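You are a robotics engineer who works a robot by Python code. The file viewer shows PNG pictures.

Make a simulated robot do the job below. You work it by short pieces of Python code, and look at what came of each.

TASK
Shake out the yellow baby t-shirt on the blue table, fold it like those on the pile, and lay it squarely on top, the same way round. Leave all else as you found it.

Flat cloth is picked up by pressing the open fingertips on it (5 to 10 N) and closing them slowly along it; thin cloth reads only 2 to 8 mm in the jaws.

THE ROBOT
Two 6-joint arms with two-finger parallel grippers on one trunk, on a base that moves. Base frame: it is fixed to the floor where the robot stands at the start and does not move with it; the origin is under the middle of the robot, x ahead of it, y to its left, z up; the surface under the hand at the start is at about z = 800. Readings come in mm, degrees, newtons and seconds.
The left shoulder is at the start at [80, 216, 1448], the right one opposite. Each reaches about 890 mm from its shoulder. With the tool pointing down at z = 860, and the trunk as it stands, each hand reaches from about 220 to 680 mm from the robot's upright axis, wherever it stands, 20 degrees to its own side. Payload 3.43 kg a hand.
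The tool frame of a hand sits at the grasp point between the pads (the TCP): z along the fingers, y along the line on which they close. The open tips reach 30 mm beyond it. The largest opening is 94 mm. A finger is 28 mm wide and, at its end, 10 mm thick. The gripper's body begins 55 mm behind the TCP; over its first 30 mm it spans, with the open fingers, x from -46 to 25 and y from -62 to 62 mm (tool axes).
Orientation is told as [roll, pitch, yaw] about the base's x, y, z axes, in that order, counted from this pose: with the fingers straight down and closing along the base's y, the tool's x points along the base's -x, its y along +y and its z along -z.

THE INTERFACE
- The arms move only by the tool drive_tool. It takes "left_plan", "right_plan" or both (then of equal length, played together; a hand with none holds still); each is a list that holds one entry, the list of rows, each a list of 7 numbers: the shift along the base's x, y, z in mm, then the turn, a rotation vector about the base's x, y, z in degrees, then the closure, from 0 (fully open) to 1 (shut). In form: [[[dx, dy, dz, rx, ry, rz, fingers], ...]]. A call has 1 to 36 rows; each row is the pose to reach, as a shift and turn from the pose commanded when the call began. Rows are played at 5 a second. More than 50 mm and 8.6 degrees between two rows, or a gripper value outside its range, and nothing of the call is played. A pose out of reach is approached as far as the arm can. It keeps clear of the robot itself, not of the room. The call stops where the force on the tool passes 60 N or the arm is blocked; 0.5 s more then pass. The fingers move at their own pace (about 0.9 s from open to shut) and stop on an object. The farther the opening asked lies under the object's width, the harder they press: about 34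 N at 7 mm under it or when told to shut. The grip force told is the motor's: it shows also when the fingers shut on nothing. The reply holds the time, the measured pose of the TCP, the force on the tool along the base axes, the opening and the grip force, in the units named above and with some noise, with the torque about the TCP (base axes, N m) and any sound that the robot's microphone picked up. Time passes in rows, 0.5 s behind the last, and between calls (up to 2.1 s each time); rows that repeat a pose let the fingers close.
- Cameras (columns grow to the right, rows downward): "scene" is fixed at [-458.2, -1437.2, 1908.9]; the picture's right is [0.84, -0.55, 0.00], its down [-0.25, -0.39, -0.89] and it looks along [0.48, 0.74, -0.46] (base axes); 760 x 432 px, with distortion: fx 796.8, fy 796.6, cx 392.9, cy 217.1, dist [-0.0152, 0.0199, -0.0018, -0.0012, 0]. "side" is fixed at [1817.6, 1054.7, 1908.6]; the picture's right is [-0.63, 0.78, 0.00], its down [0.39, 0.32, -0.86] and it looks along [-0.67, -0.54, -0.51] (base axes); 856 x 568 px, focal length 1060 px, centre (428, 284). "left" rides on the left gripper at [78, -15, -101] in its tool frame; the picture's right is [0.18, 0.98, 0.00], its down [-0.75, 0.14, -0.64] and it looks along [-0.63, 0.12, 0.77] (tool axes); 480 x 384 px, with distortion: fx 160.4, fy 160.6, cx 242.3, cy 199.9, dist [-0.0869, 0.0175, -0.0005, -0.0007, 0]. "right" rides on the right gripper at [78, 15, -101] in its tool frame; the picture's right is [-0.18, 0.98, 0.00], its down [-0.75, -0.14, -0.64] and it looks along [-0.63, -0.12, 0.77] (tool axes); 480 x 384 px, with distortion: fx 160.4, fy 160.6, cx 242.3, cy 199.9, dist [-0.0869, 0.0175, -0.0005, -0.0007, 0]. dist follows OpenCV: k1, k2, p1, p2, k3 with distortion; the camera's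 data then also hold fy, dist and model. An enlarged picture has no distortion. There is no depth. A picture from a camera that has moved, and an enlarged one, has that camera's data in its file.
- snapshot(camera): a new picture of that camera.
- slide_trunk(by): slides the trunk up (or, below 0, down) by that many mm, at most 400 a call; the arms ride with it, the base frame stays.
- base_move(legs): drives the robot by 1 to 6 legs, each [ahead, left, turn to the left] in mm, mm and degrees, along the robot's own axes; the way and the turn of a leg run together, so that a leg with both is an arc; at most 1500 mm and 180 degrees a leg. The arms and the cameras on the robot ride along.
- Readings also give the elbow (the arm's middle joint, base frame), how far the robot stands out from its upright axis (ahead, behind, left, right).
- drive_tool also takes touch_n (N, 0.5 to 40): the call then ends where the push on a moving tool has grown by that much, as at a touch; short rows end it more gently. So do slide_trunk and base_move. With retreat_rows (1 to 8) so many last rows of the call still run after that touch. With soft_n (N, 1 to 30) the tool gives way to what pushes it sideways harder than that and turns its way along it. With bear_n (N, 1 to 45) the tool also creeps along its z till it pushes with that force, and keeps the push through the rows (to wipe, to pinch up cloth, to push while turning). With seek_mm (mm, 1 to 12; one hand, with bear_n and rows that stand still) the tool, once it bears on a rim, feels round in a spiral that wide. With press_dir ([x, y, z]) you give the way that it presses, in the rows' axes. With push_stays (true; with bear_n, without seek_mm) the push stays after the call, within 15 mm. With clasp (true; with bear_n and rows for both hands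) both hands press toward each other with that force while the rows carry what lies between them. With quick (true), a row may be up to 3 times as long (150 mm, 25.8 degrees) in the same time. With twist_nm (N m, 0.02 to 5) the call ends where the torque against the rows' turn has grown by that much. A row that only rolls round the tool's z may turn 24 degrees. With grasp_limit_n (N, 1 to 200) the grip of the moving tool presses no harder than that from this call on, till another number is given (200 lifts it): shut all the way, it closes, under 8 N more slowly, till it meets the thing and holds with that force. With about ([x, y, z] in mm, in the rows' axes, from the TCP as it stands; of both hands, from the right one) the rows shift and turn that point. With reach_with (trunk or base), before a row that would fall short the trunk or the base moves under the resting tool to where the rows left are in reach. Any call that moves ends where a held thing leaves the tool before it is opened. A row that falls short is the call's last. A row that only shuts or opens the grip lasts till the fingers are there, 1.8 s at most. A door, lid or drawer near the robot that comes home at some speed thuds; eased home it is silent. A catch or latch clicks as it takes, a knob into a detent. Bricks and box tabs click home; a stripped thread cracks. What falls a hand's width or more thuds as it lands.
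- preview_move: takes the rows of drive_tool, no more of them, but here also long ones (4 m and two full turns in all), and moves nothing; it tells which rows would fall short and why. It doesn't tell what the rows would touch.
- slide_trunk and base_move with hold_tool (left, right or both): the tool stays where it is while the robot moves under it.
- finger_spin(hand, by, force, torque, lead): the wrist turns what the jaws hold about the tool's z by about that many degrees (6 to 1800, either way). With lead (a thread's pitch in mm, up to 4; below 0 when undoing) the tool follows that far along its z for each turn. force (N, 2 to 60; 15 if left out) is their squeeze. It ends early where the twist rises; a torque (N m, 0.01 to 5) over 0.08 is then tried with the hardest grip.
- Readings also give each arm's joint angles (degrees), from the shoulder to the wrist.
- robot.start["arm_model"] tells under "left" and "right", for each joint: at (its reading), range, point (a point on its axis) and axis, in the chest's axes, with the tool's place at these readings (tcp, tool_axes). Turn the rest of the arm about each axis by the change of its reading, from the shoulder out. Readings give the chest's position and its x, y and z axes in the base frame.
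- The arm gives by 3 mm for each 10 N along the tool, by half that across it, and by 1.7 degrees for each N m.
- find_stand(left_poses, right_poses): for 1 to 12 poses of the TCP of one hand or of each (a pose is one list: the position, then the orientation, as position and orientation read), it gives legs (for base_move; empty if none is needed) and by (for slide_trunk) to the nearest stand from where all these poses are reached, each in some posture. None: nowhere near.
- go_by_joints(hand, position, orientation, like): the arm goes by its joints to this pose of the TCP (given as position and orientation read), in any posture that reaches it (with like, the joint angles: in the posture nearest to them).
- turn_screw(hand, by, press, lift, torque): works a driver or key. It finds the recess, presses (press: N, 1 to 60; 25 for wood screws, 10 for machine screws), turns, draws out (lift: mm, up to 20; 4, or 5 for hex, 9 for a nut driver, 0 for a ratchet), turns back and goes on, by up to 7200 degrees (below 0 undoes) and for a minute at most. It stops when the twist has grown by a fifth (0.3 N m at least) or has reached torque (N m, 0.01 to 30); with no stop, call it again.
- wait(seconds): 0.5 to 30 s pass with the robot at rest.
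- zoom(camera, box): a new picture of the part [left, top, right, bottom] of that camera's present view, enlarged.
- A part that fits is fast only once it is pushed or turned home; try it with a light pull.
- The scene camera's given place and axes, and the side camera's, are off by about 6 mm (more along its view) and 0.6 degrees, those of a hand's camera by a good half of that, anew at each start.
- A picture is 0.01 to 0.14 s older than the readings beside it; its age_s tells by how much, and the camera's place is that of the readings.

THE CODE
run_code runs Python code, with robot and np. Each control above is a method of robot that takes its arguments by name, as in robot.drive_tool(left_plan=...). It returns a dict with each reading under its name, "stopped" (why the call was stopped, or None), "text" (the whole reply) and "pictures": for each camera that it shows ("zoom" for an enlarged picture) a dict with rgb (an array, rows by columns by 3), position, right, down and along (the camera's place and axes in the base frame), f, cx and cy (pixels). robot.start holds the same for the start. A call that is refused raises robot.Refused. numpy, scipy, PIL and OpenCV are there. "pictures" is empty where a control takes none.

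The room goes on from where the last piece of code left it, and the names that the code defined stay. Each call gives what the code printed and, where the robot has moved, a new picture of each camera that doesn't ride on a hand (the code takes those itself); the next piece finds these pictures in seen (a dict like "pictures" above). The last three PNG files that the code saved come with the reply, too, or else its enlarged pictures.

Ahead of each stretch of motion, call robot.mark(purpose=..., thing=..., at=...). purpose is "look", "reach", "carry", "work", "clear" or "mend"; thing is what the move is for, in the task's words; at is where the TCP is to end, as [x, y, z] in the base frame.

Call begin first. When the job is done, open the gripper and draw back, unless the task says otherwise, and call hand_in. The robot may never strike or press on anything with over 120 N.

Request:
begin()

```text
The code runs in /workdir/runs/start0.
t: 0.0
left_position: [583.2, 247.9, 1039.5]
left_orientation: [0.0, 0.1, 0.0]
left_wrist_force: [0.0, 0.0, 0.0]
left_wrist_torque: [0.0, 0.0, 0.0]
left_width: 94.0
left_grip_force: 0.1
left_joint angles: [3.7, 27.6, 0.0, 87.4, 0.0, -115.1, -3.7]
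left_elbow: [280.0, 228.0, 1144.0]
right_position: [581.6, -181.5, 986.7]
right_orientation: [0.0, 0.0, 0.0]
right_wrist_force: [0.0, 0.0, 0.0]
right_wrist_torque: [0.0, 0.0, 0.0]
right_width: 94.0
right_grip_force: 0.1
right_joint angles: [-3.9, 25.2, 0.0, 81.6, 0.0, -106.7, 3.9]
right_elbow: [267.0, -203.0, 1136.0]
trunk travel left (down, up): [-779.0, 61.0]
robot x, y, heading: [-0.0, -0.3, -0.2]
stands out: [630.0, 330.0, 310.0, 300.0]
chest position: [0.4, 0.0, 1447.9]
chest axes: [[1.0, 0.0, -0.0003], [0.0, 1.0, 0.0], [0.0003, 0.0, 1.0]]
at 0 s; pictures: scene, side
```

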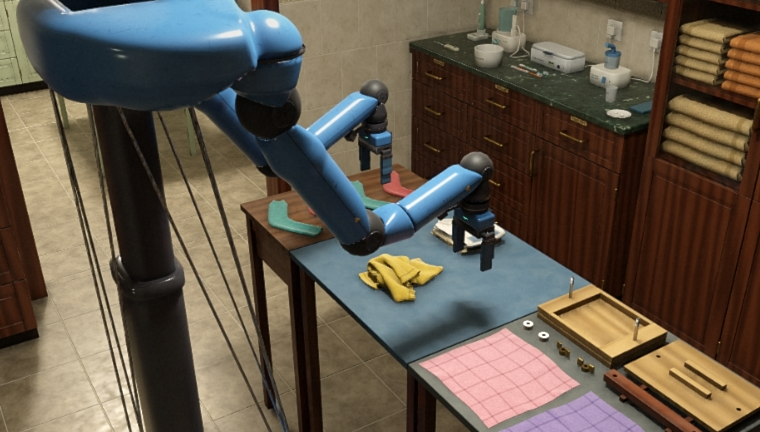

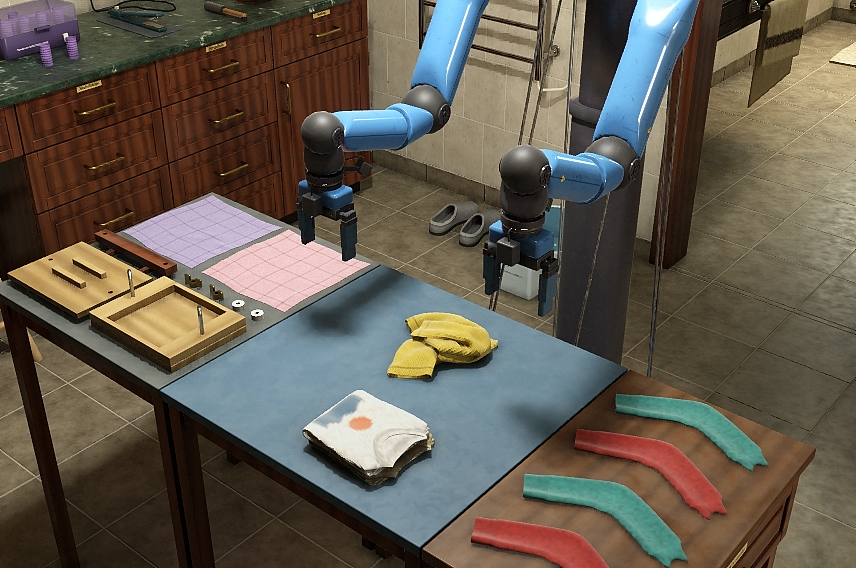

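```python
from PIL import Image
import cv2, json
print(robot.start.keys())
def save(p,name,s=1):
    im=Image.fromarray(p['rgb'])
    if s!=1: im=im.resize((int(im.width*s),int(im.height*s)),Image.LANCZOS)
    im.save(name)
z1=robot.zoom(camera='side',box=[285,365,455,500])['pictures']['zoom']
z2=robot.zoom(camera='side',box=[365,285,525,405])['pictures']['zoom']
z3=robot.zoom(camera='scene',box=[340,195,520,320])['pictures']['zoom']
for k,v in z1.items(): print(k, v.shape if k=='rgb' else v)
save(z1,'a.png');save(z2,'b.png');save(z3,'c.png')
print(robot.start['arm_model'])
```

```text
dict_keys(['stopped', 'text', 't', 'left_position', 'left_orientation', 'left_wrist_force', 'left_wrist_torque', 'left_width', 'left_grip_force', 'left_joint angles', 'left_elbow', 'right_position', 'right_orientation', 'right_wrist_force', 'right_wrist_torque', 'right_width', 'right_grip_force', 'right_joint angles', 'right_elbow', 'trunk travel left (down, up)', 'robot x, y, heading', 'stands out', 'chest position', 'chest axes', 'pictures', 'arm_model'])
position [1817.6 1054.7 1908.6]
right [-0.6316  0.7753  0.    ]
down [ 0.3925  0.3198 -0.8623]
along [-0.6686 -0.5447 -0.5063]
f 4459.4
cx 672.0
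cy -340.8
age_s 0.016
rgb (568, 856, 3)
{'left': {'at': [3.66, 27.59, 0.0, 87.43, 0.0, -115.06, -3.65], 'range': [[-107.0, 107.0], [-66.0, 124.0], [0.0, 0.0], [2.0, 147.0], [-164.0, 164.0], [-115.0, 115.0], [-172.0, 172.0]], 'point': [[79.6, 215.6, 102.1], [79.6, 215.6, 0.2], [129.9, 218.8, -96.1], [280.0, 228.4, -303.8], [387.5, 235.3, -294.3], [582.7, 247.8, -202.9], [582.7, 247.8, -272.9]], 'axis': [[-0.0003, 0.0, 1.0], [0.0639, -0.998, 0.0], [0.0, 0.0, 0.0], [0.0639, -0.998, 0.0], [-0.9042, -0.0579, -0.4232], [0.0639, -0.998, -0.0001], [0.0003, 0.0, 1.0]], 'slides': [False, False, False, False, False, False, False], 'tcp': [582.6, 247.8, -407.9], 'tool_axes': [[-1.0, -0.0002, 0.0003], [-0.0002, 1.0, 0.0], [-0.0003, 0.0, -1.0]]}, 'right': {'at': [-3.9, 25.18, 0.0, 81.59, 0.0, -106.75, 3.91], 'range': [[-107.0, 107.0], [-66.0, 124.0], [0.0, 0.0], [2.0, 147.0], [-164.0, 164.0], [-115.0, 115.0], [-172.0, 172.0]], 'point': [[79.6, -215.7, 102.1], [79.6, -215.7, 0.2], [125.8, -212.5, -98.2], [267.0, -202.9, -312.0], [374.7, -195.6, -318.0], [580.9, -181.5, -255.7], [581.0, -181.5, -325.7]], 'axis': [[0.0003, 0.0, -1.0], [0.0679, -0.9977, 0.0], [0.0, 0.0, 0.0], [0.0679, -0.9977, 0.0], [0.9552, 0.065, 0.2889], [0.068, -0.9977, -0.0001], [0.0007, 0.0001, -1.0]], 'slides': [False, False, False, False, False, False, False], 'tcp': [581.1, -181.5, -460.7], 'tool_axes': [[-1.0, 0.0002, -0.0007], [0.0002, 1.0, 0.0001], [0.0007, 0.0001, -1.0]]}}
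at 0 s; pictures: a.png, b.png, c.png
```

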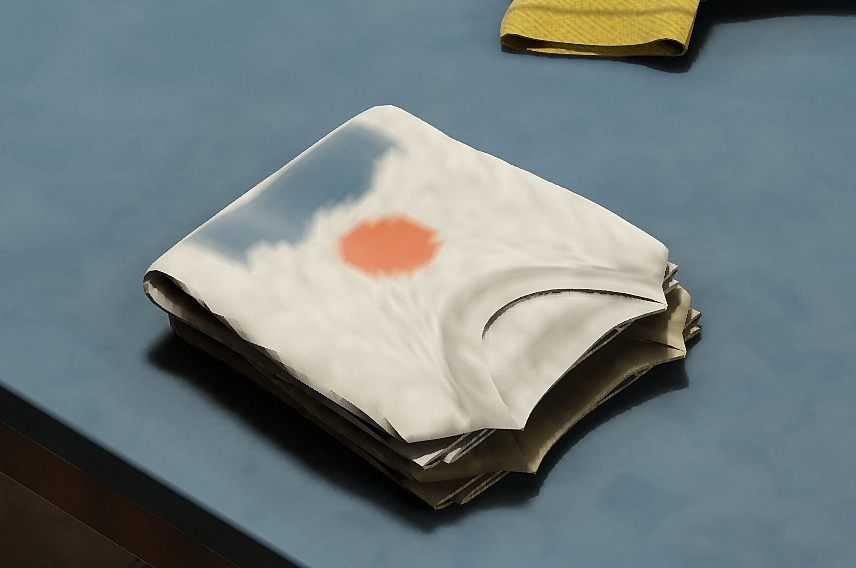

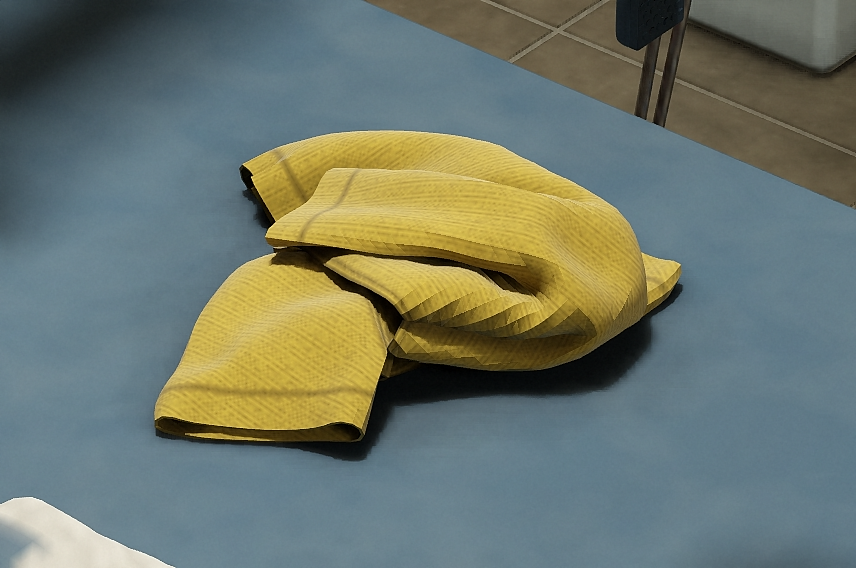

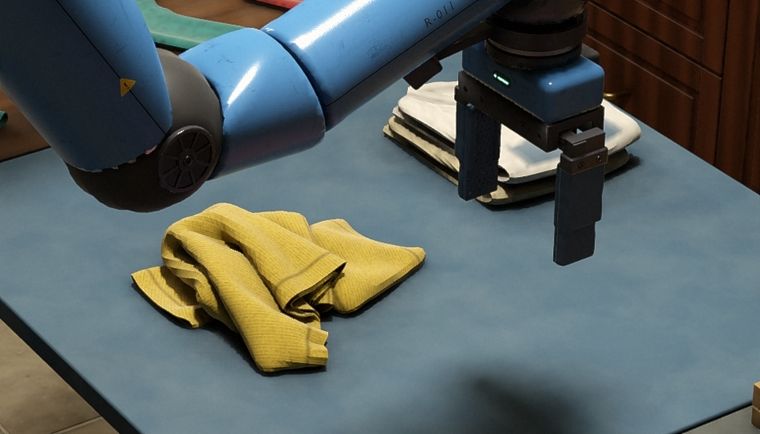

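```python
pl=robot.snapshot(camera='left')['pictures']['left']
pr=robot.snapshot(camera='right')['pictures']['right']
for k,v in pl.items(): print(k, v.shape if k=='rgb' else v)
for k,v in robot.start['pictures']['scene'].items(): print(k, v.shape if k=='rgb' else v)
save(pl,'a.png',2);save(pr,'b.png',2)
def ray(p,u,v):
    fx=p['f']; fy=p.get('fy',fx)
    if p.get('dist') is not None:
        K=np.array([[fx,0,p['cx']],[0,fy,p['cy']],[0,0,1]])
        x,y=cv2.undistortPointsIter(np.array([[[u,v]]],float),K,np.array(p['dist'],float),None,None,(3,100,1e-9))[0,0]
    else: x,y=(u-p['cx'])/fx,(v-p['cy'])/fy
    d=np.array(p['right'])*x+np.array(p['down'])*y+np.array(p['along'])
    return np.array(p['position'],float),d/np.linalg.norm(d)
def onz(p,u,v,z=800):
    o,d=ray(p,u,v); return o+d*(z-o[2])/d[2]
def proj(p,P):
    P=np.atleast_2d(np.array(P,float))-np.array(p['position'])
    x=P@np.array(p['right']);y=P@np.array(p['down']);z=P@np.array(p['along'])
    x=x/z;y=y/z
    if p.get('dist') is not None:
        k1,k2,p1,p2,k3=p['dist'];r2=x*x+y*y;rad=1+k1*r2+k2*r2**2+k3*r2**3
        x,y=x*rad+2*p1*x*y+p2*(r2+2*x*x),y*rad+p1*(r2+2*y*y)+2*p2*x*y
    return np.stack([x*p['f']+p['cx'],y*p.get('fy',p['f'])+p['cy']],1)
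def tri(*obs):
    A=np.zeros((3,3));b=np.zeros(3);rs=[]
    for p,u,v in obs:
        o,d=ray(p,u,v);M=np.eye(3)-np.outer(d,d);A+=M;b+=M@o;rs.append((o,M))
    X=np.linalg.solve(A,b)
    return X.round(1),[round(float(np.linalg.norm(M@(X-o))),1) for o,M in rs]
S0=robot.start['pictures']['side'];C0=robot.start['pictures']['scene']
print('table',[onz(S0,*q).round() for q in [(381,265),(627,369),(421,548),(161,390)]])
print([onz(C0,*q).round() for q in [(408,363),(290,251),(590,283)]])
print(tri((S0,381,265),(C0,408,363)),tri((S0,627,369),(C0,290,251)))
print('pile',[onz(z1,*q,830).round() for q in [(144,277),(385,104),(668,250),(667,305),(523,429),(408,442)]])
print('shirt',[onz(z2,*q,805).round() for q in [(155,425),(362,435),(681,263),(240,168),(267,238)]])
```

```text
position [ 505.1  233.5 1139.8]
right [-1.832e-01  9.831e-01 -3.000e-04]
down [0.753  0.1405 0.6429]
along [ 0.632   0.1175 -0.766 ]
f 160.4
cx 242.3
cy 199.9
fy 160.6
dist [-0.0869  0.0175 -0.0005 -0.0007  0.    ]
model radial
age_s 0.045
rgb (384, 480, 3)
position [ -458.2 -1437.2  1908.9]
right [ 0.8373 -0.5467  0.    ]
down [-0.2529 -0.3874 -0.8865]
along [ 0.4847  0.7423 -0.4626]
f 796.8
cx 392.9
cy 217.1
fy 796.6
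dist [-0.0152  0.0199 -0.0018 -0.0012  0.    ]
model radial
age_s 0.044
rgb (432, 760, 3)
table [array([ 355., -266.,  800.]), array([362., 335., 800.]), array([946., 332., 800.]), array([ 938., -270.,  800.])]
[array([ 347., -265.,  800.]), array([352., 328., 800.]), array([ 930., -249.,  800.])]
(array([ 350.2, -266.3,  798.7]), [3.1, 3.1]) (array([355.6, 332.9, 796.1]), [0.8, 0.8])
pile [array([888.,  34., 830.]), array([745.,  30., 830.]), array([747., 180., 830.]), array([773., 202., 830.]), array([863., 206., 830.]), array([895., 178., 830.])]
shirt [array([656.,  14., 805.]), array([611.,  79., 805.]), array([440., 103., 805.]), array([497., -78., 805.]), array([530., -36., 805.])]
at 0 s; pictures: a.png, b.png
```

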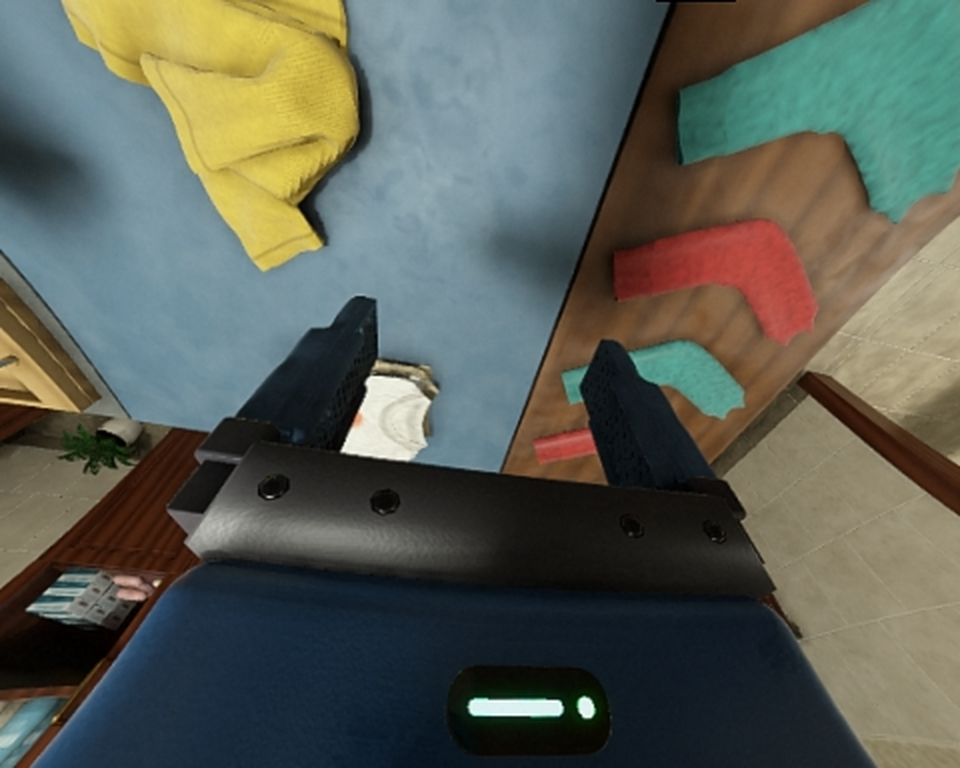

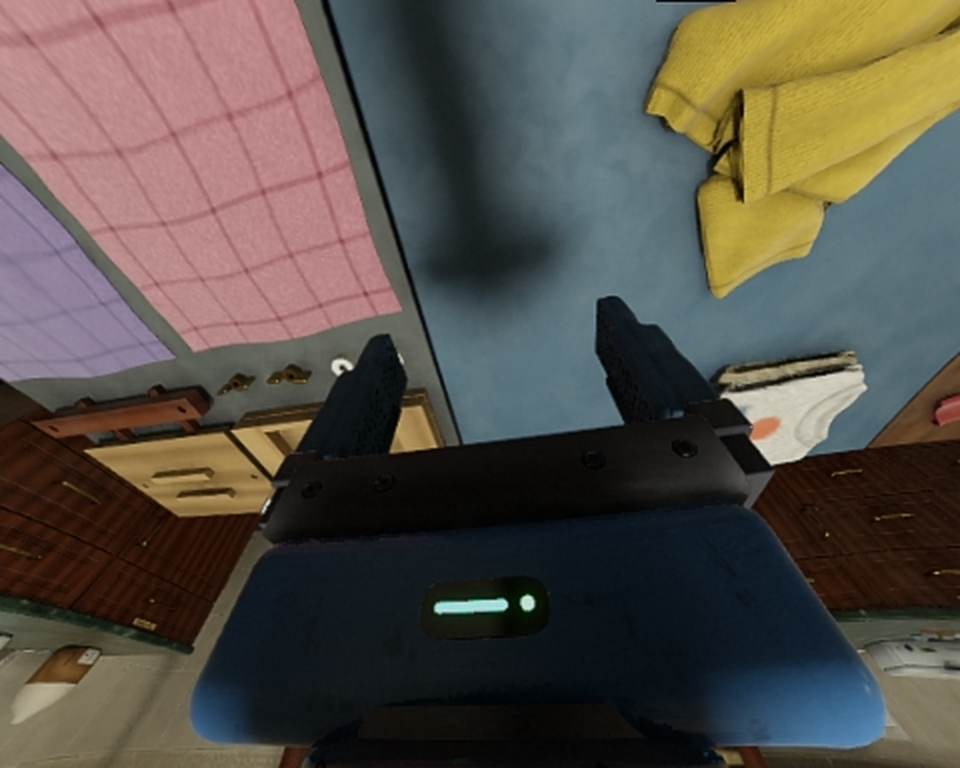

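```python
a=robot.zoom(camera='side',box=[355,420,445,490])['pictures']['zoom']
b=robot.zoom(camera='side',box=[295,410,385,490])['pictures']['zoom']
c=robot.zoom(camera='right',box=[345,160,445,240])['pictures']['zoom']
save(a,'a.png');save(b,'b.png');save(c,'c.png',1.8)
```

```text
at 0 s; pictures: a.png, b.png, c.png
```

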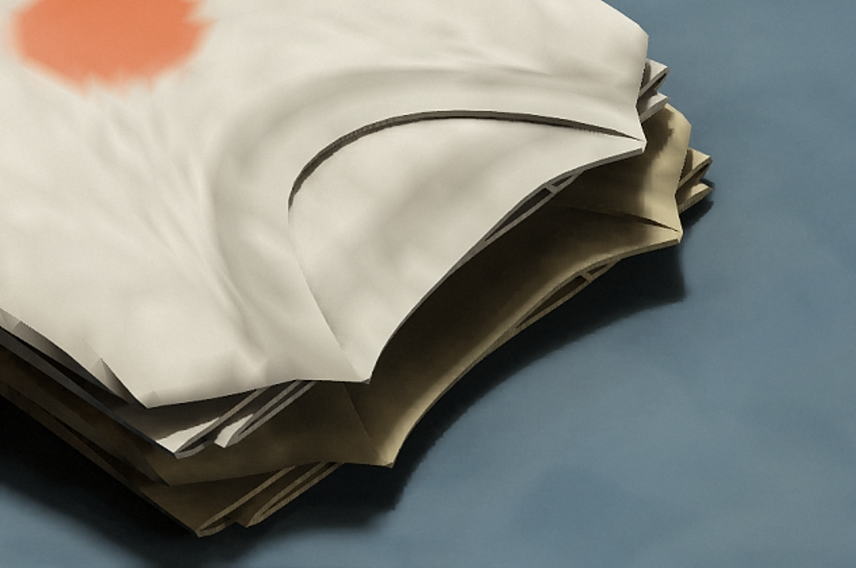

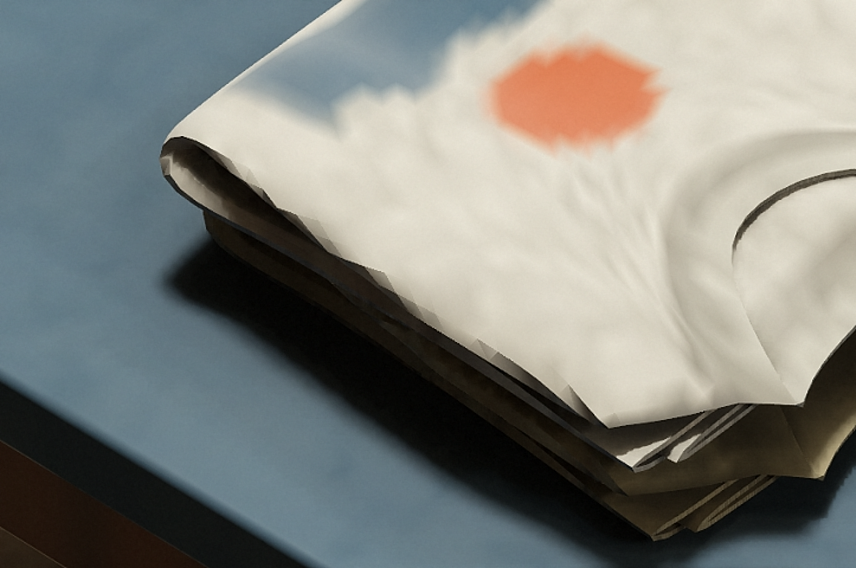

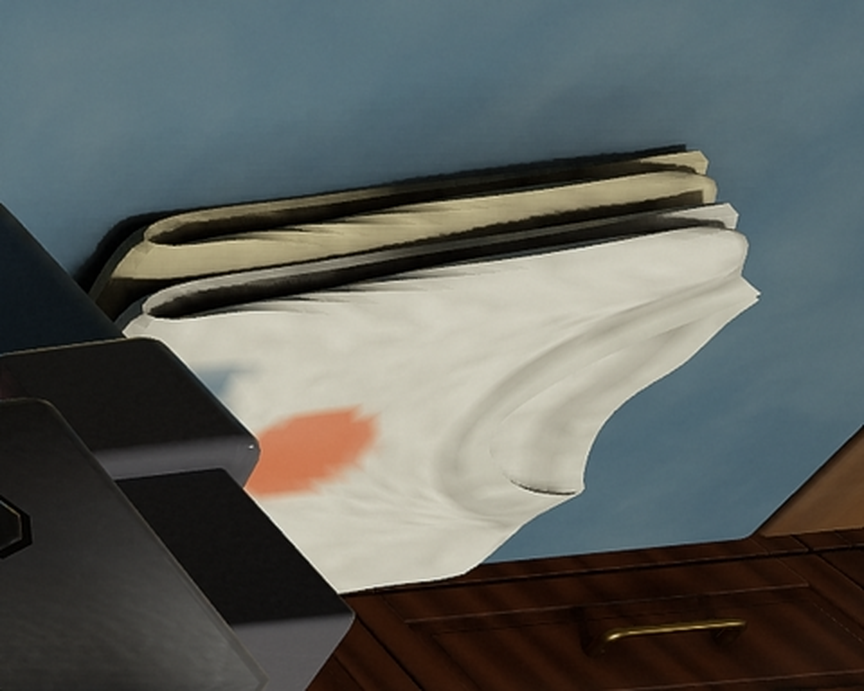

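```python
a=robot.zoom(camera='left',box=[20,0,200,144])['pictures']['zoom']
b=robot.zoom(camera='right',box=[305,0,480,155])['pictures']['zoom']
c=robot.zoom(camera='scene',box=[350,245,450,310])['pictures']['zoom']
zl,zr,zc=a,b,c
save(a,'a.png',2);save(b,'b.png',2);save(c,'c.png',1.3)
```

```text
at 0 s; pictures: a.png, b.png, c.png
```

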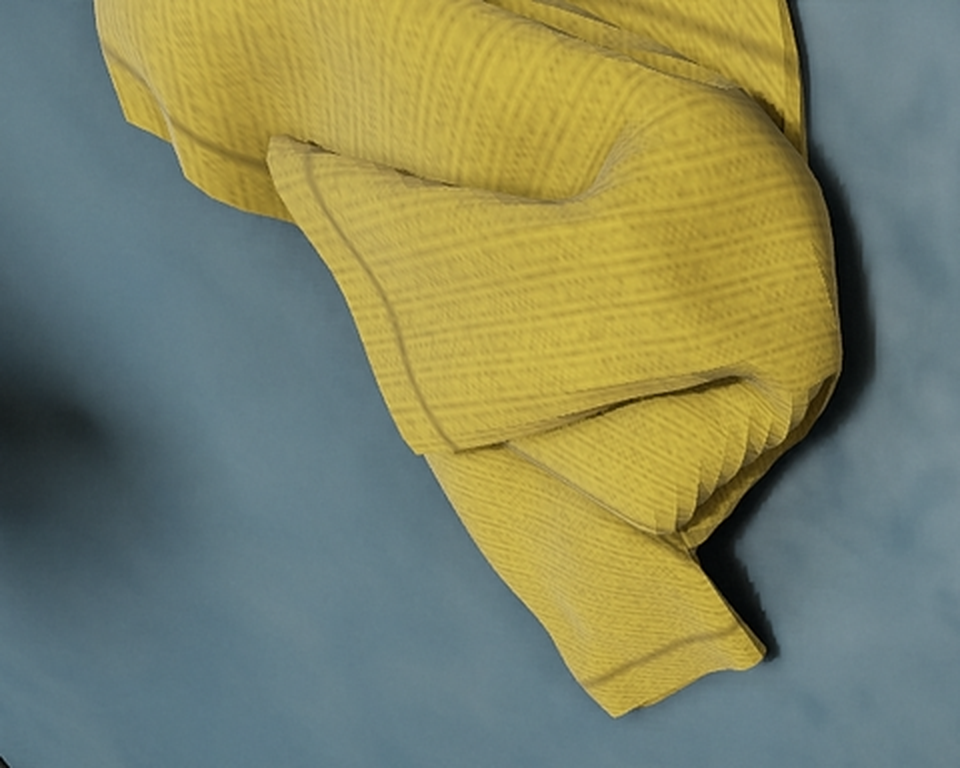

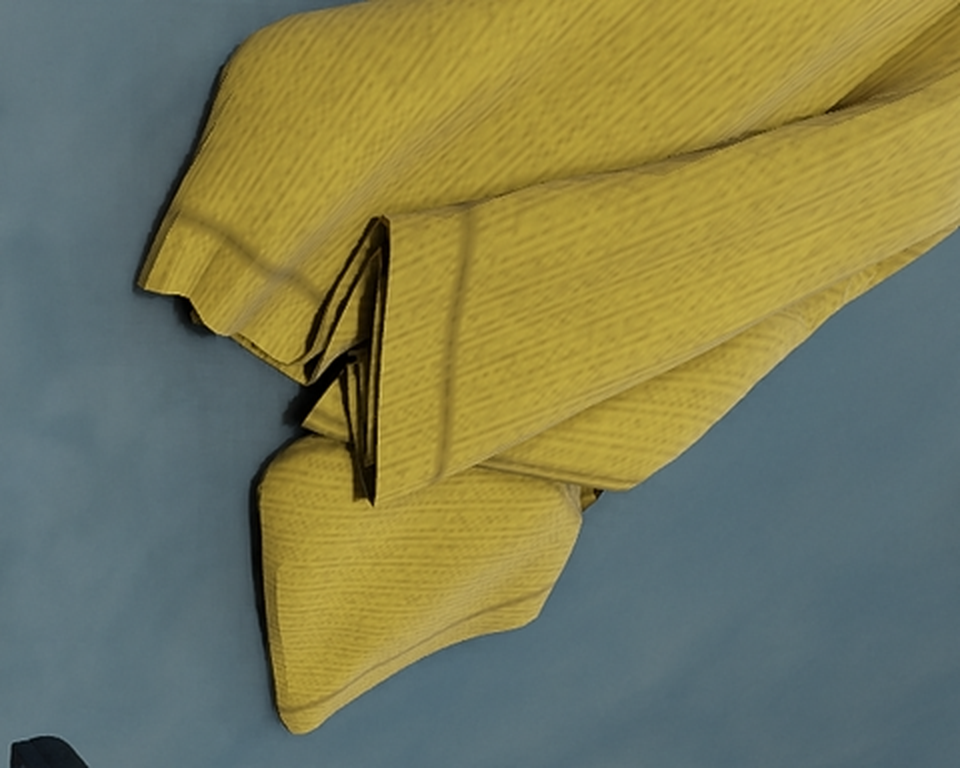

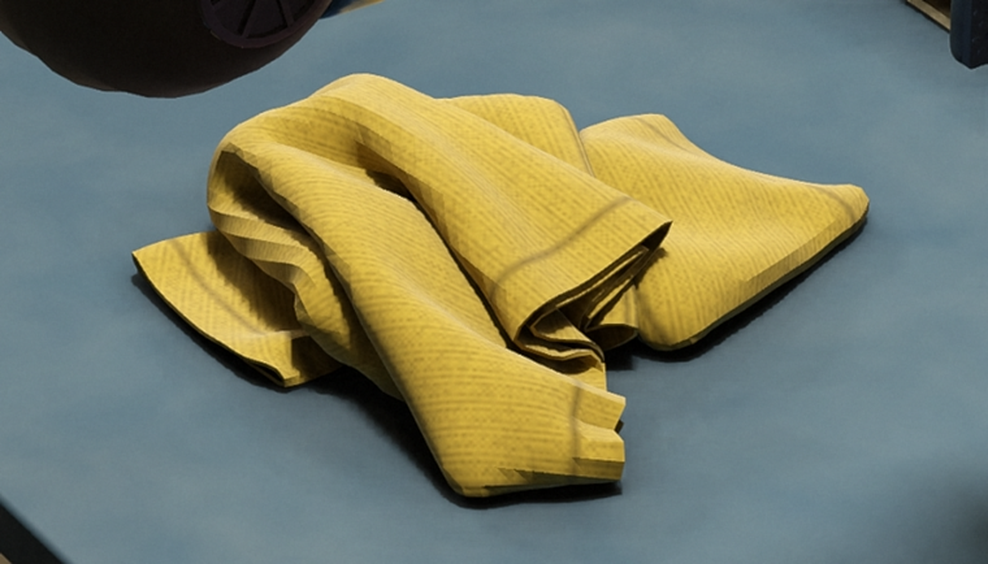

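```python
a=robot.zoom(camera='side',box=[400,315,480,375])['pictures']['zoom']
b=robot.zoom(camera='right',box=[318,30,398,110])['pictures']['zoom']
c=robot.zoom(camera='scene',box=[390,258,440,305])['pictures']['zoom']
def gam(p,name,s=1,g=0.6):
    im=(255*(p['rgb']/255.)**g).astype(np.uint8); save({'rgb':im},name,s)
gam(a,'a.png',1.2);gam(b,'b.png',2);gam(c,'c.png',1.3)
za,zb,zcc=a,b,c
for pose in ([820,190,850,0,0,0],[880,190,860,0,0,0],[820,190,860,0,-30,0],[700,100,830,0,0,0],[400,0,830,0,0,0]):
    print(pose, robot.find_stand(left_poses=[pose])['text'])
print(robot.find_stand(left_poses=[[880,190,860,0,0,0]],right_poses=[[760,190,860,0,0,0]])['text'])
```

```text
[820, 190, 850, 0, 0, 0] legs: [[150.0, 75.0, 0.0], [0.0, 0.0, -60.0]]
by: -100.0
[880, 190, 860, 0, 0, 0] legs: [[150.0, 75.0, 0.0], [0.0, 0.0, -30.0]]
by: -200.0
[820, 190, 860, 0, -30, 0] legs: [[150.0, 75.0, 0.0]]
by: -200.0
[700, 100, 830, 0, 0, 0] legs: [[75.0, 0.0, 0.0], [0.0, 0.0, -15.0]]
by: -200.0
[400, 0, 830, 0, 0, 0] legs: []
by: -100.0
legs: None
by: None
at 0 s; pictures: scene, side, a.png, b.png, c.png
```

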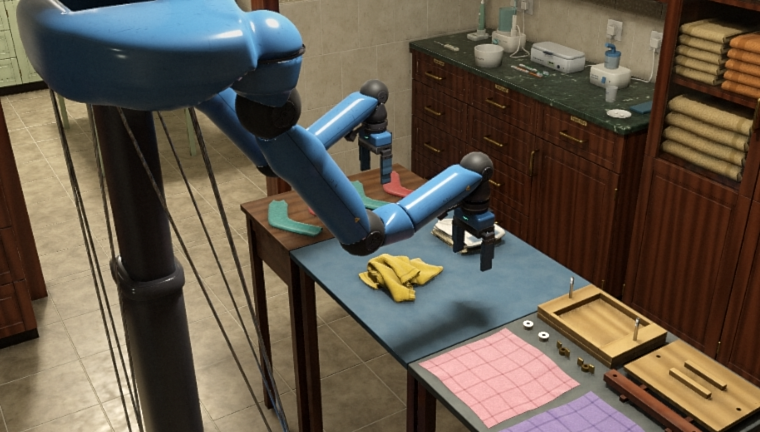

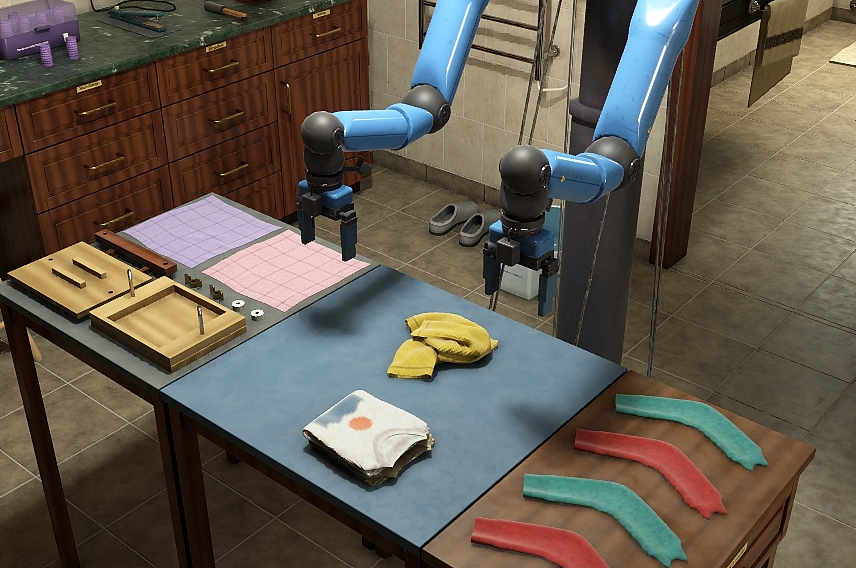

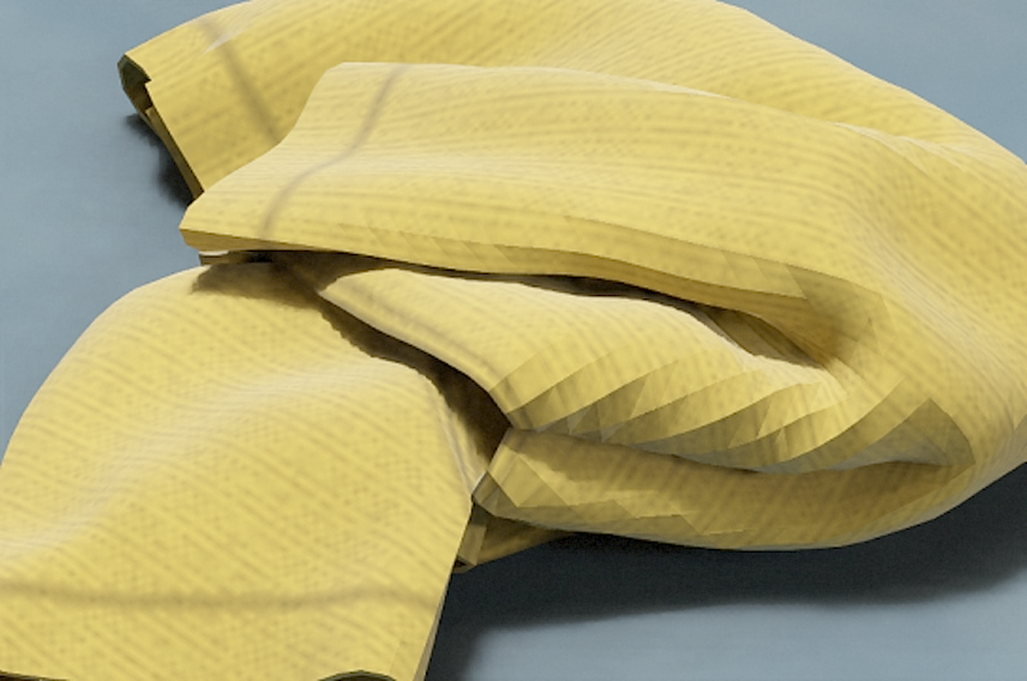

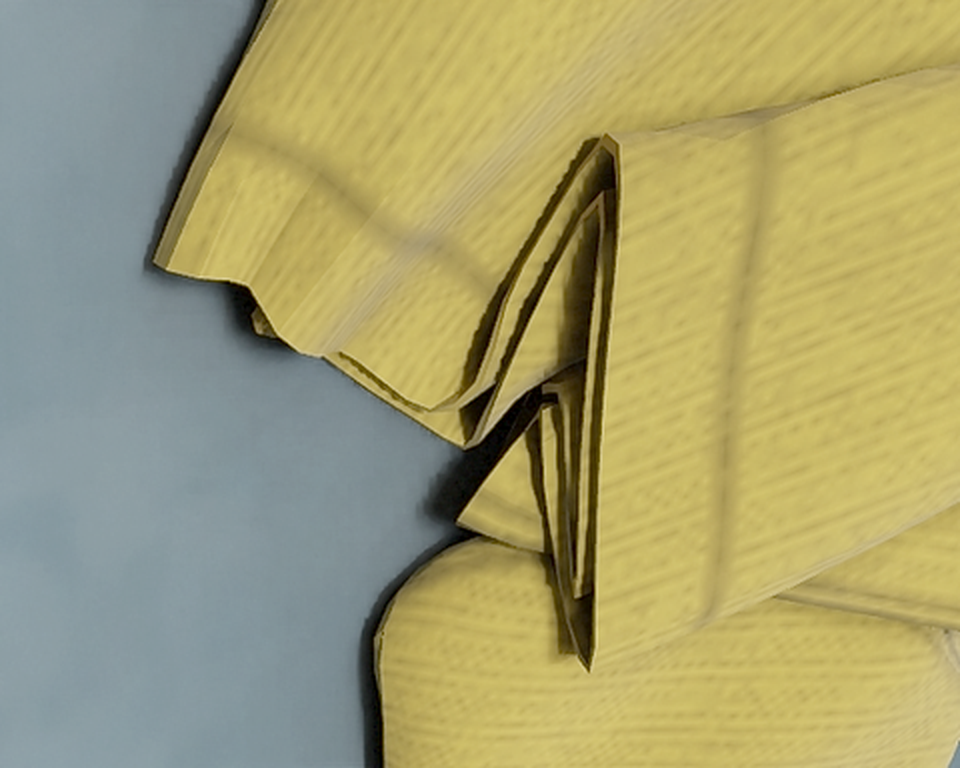

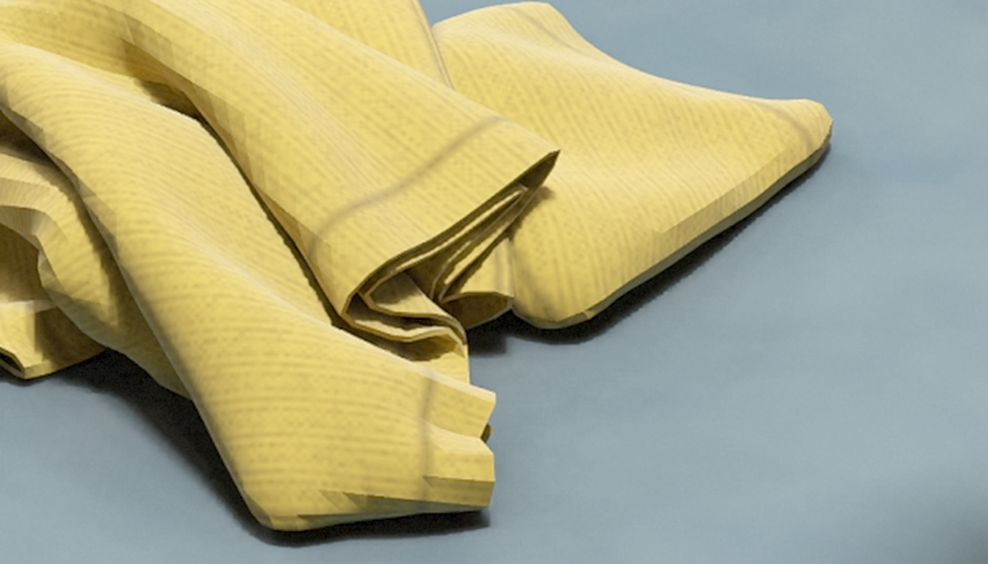

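```python
# zb saved x2, zcc x1.3, za x1.2, zl/zr x2, zc x1.3
print('hem c1',tri((zb,155/2,262/2),(zcc,490/1.3,508/1.3)))
print('hem b',tri((zb,245/2,285/2),(zcc,495/1.3,452/1.3)))
print('hem c',tri((zb,320/2,357/2),(zcc,496/1.3,393/1.3)))
print('hem d',tri((zb,467/2,447/2),(zcc,467/1.3,345/1.3)))
print('pleat1',tri((zb,612/2,137/2),(zcc,345/1.3,305/1.3)))
print('pleat2',tri((zb,590/2,670/2),(zcc,560/1.3,152/1.3),(za,182/1.2,235/1.2)))
print('hem c2',tri((zb,458/2,522/2),(zcc,513/1.3,303/1.3)))
print('side bend',tri((zr,245/2,42/2),(zcc,270/1.3,528/1.3)))
print('slvA top',tri((zr,300/2,733/2),(zcc,832/1.3,125/1.3),(z2,156,425),(zl,615/2,715/2)))
print('slvA low',tri((zr,535/2,620/2),(z2,362,432),(zl,765/2,655/2)))
print('slvB', tri((z2,681,264),(zc,133/1.3,253/1.3)), onz(zc,285/1.3,385/1.3,803))
print('shoulderA', tri((zr,262/2,480/2),(zcc,545/1.3,327/1.3)))
def ortho(p,z,x0,x1,y0,y1,s=2):
    # top view: up = +x, left = +y
    xs=np.arange(x1,x0,-1/s);ys=np.arange(y1,y0,-1/s)
    X,Y=np.meshgrid(xs,ys,indexing='ij')
    P=np.stack([X.ravel(),Y.ravel(),np.full(X.size,z)],1)
    uv=proj(p,P).astype(np.float32)
    bad=((P-np.array(p['position']))@np.array(p['along']))<=1
    uv[bad]=-10
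    im=cv2.remap(p['rgb'],uv[:,0].reshape(X.shape),uv[:,1].reshape(X.shape),cv2.INTER_CUBIC)
    im=np.ascontiguousarray(im)
    for x in range(int(np.ceil(x0/50)*50),int(x1),50):
        r=int((x1-x)*s); cv2.putText(im,str(x),(2,r-2),0,0.4,(255,255,255),1)
        for y in range(int(np.ceil(y0/50)*50),int(y1),50):
            c=int((y1-y)*s); cv2.drawMarker(im,(c,r),(255,0,0),cv2.MARKER_CROSS,7,1)
    for y in range(int(np.ceil(y0/50)*50),int(y1),50):
        cv2.putText(im,str(y),(int((y1-y)*s)-10,12),0,0.4,(255,255,255),1)
    return im
zp=robot.zoom(camera='right',box=[345,160,445,240])['pictures']['zoom']
print('pile neck near',tri((z1,667,305),(zp,758/1.8,293/1.8)))
print('pile neck far',tri((z1,523,429),(zp,582/1.8,490/1.8)))
print('pile sh near',tri((z1,668,250),(zp,745/1.8,235/1.8)))
print('pile sh far',tri((z1,408,442),(zp,470/1.8,572/1.8)))
print('pile sun',tri((z1,388,246),(zp,305/1.8,452/1.8)))
Image.fromarray(ortho(z1,835,700,940,-20,250,3)).save('a.png')
```

```text
hem c1 (array([505.3, -54.9, 794.9]), [4.3, 4.3])
hem b (array([511.8, -44.5, 801.7]), [6.0, 6.0])
hem c (array([522.1, -31.5, 805.4]), [4.9, 4.9])
hem d (array([539.6,   3.5, 792.5]), [4.3, 4.3])
pleat1 (array([503.6,  -2.9, 819.3]), [4.4, 4.4])
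pleat2 (array([5.664e+02, 8.000e-01, 8.374e+02]), [7.1, 4.9, 4.9])
hem c2 (array([ 5.492e+02, -1.000e-01,  8.017e+02]), [4.1, 4.1])
side bend (array([463.1, -35.2, 795.1]), [4.4, 4.4])
slvA top (array([652.6,  20.5, 805.2]), [8.9, 4.7, 6.7, 3.7])
slvA low (array([616.2,  90.4, 814.6]), [4.7, 5.8, 7.4])
slvB (array([442.7, 106.6, 807.8]), [0.9, 0.9]) [445.77321949  26.43568452 803.        ]
shoulderA (array([563. ,   1.7, 788.1]), [0.7, 0.7])
pile neck near (array([774.7, 207.9, 835.4]), [4.2, 4.2])
pile neck far (array([861.2, 210.4, 831.7]), [4.4, 4.4])
pile sh near (array([750. , 188.6, 837.5]), [4.5, 4.5])
pile sh far (array([896.3, 187.9, 836.1]), [6.4, 6.4])
pile sun (array([818. , 106. , 838.5]), [5.8, 5.8])
at 0 s; pictures: a.png
```

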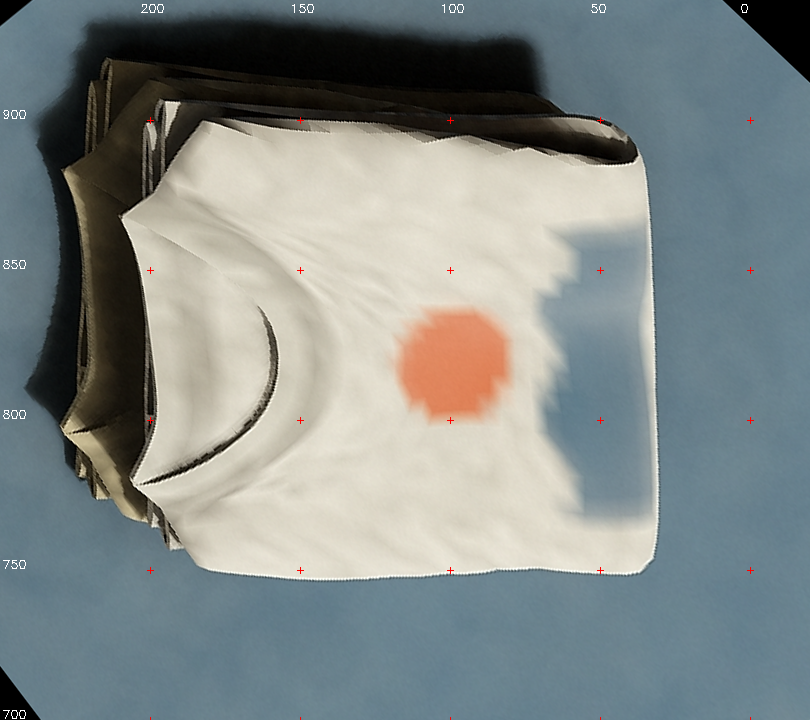

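```python
from scipy.spatial.transform import Rotation as Rot
R0=np.diag([-1.,1,-1])
def Rtool(o): return Rot.from_euler('xyz',o,degrees=True).as_matrix()@R0
st=robot.start
def tips(st,h,w=None):
    p=np.array(st[h+'_position']);R=Rtool(st[h+'_orientation']);w=st[h+'_width'] if w is None else w
    return np.array([p+R@np.array([x,s*(w/2+t),30]) for s in(-1,1) for x,t in((-14,0),(14,0),(14,10),(-14,10))])
def overlay(p,pts,s=1,g=0.5):
    im=(255*(p['rgb']/255.)**g).astype(np.uint8)
    im=np.ascontiguousarray(cv2.resize(im,None,fx=s,fy=s,interpolation=cv2.INTER_CUBIC))
    for i,(u,v) in enumerate((proj(p,pts)+0.5)*s-0.5):
        cv2.circle(im,(int(round(u)),int(round(v))),2,(255,0,0),-1)
    return im
fa=robot.zoom(camera='side',box=[285,215,375,275])['pictures']['zoom']
fb=robot.zoom(camera='side',box=[475,268,565,328])['pictures']['zoom']
fc=robot.zoom(camera='scene',box=[430,230,520,281])['pictures']['zoom']
fd=robot.zoom(camera='scene',box=[335,145,425,196])['pictures']['zoom']
Image.fromarray(np.vstack([overlay(fa,tips(st,'right')),overlay(fb,tips(st,'left'))])).save('a.png')
Image.fromarray(np.vstack([overlay(fc,tips(st,'right')),overlay(fd,tips(st,'left'))])).save('b.png')
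fe=robot.zoom(camera='right',box=[170,130,330,210])['pictures']['zoom']
ff=robot.zoom(camera='left',box=[160,130,320,210])['pictures']['zoom']
Image.fromarray(np.vstack([overlay(fe,tips(st,'right'),2),overlay(ff,tips(st,'left'),2)])).save('c.png')
for p,h in((fa,'right'),(fb,'left'),(fc,'right'),(fd,'left'),(fe,'right'),(ff,'left')): print(p['rgb'].shape,proj(p,tips(st,h)).round().tolist())
```

```text
(568, 856, 3) [[236.0, 306.0], [334.0, 254.0], [298.0, 240.0], [200.0, 291.0], [582.0, 452.0], [679.0, 397.0], [717.0, 413.0], [620.0, 468.0]]
(568, 856, 3) [[186.0, 286.0], [281.0, 221.0], [234.0, 203.0], [140.0, 267.0], [639.0, 469.0], [732.0, 400.0], [781.0, 420.0], [689.0, 489.0]]
(434, 760, 3) [[492.0, 290.0], [412.0, 319.0], [435.0, 335.0], [515.0, 306.0], [283.0, 148.0], [204.0, 175.0], [183.0, 160.0], [261.0, 134.0]]
(434, 760, 3) [[451.0, 284.0], [377.0, 304.0], [394.0, 315.0], [469.0, 295.0], [296.0, 184.0], [224.0, 202.0], [208.0, 192.0], [281.0, 173.0]]
(384, 480, 3) [[95.0, 264.0], [64.0, 196.0], [35.0, 201.0], [68.0, 268.0], [362.0, 223.0], [363.0, 144.0], [398.0, 138.0], [393.0, 218.0]]
(384, 480, 3) [[100.0, 224.0], [98.0, 145.0], [63.0, 139.0], [69.0, 220.0], [369.0, 265.0], [400.0, 197.0], [429.0, 202.0], [396.0, 269.0]]
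at 0 s; pictures: a.png, b.png, c.png
```

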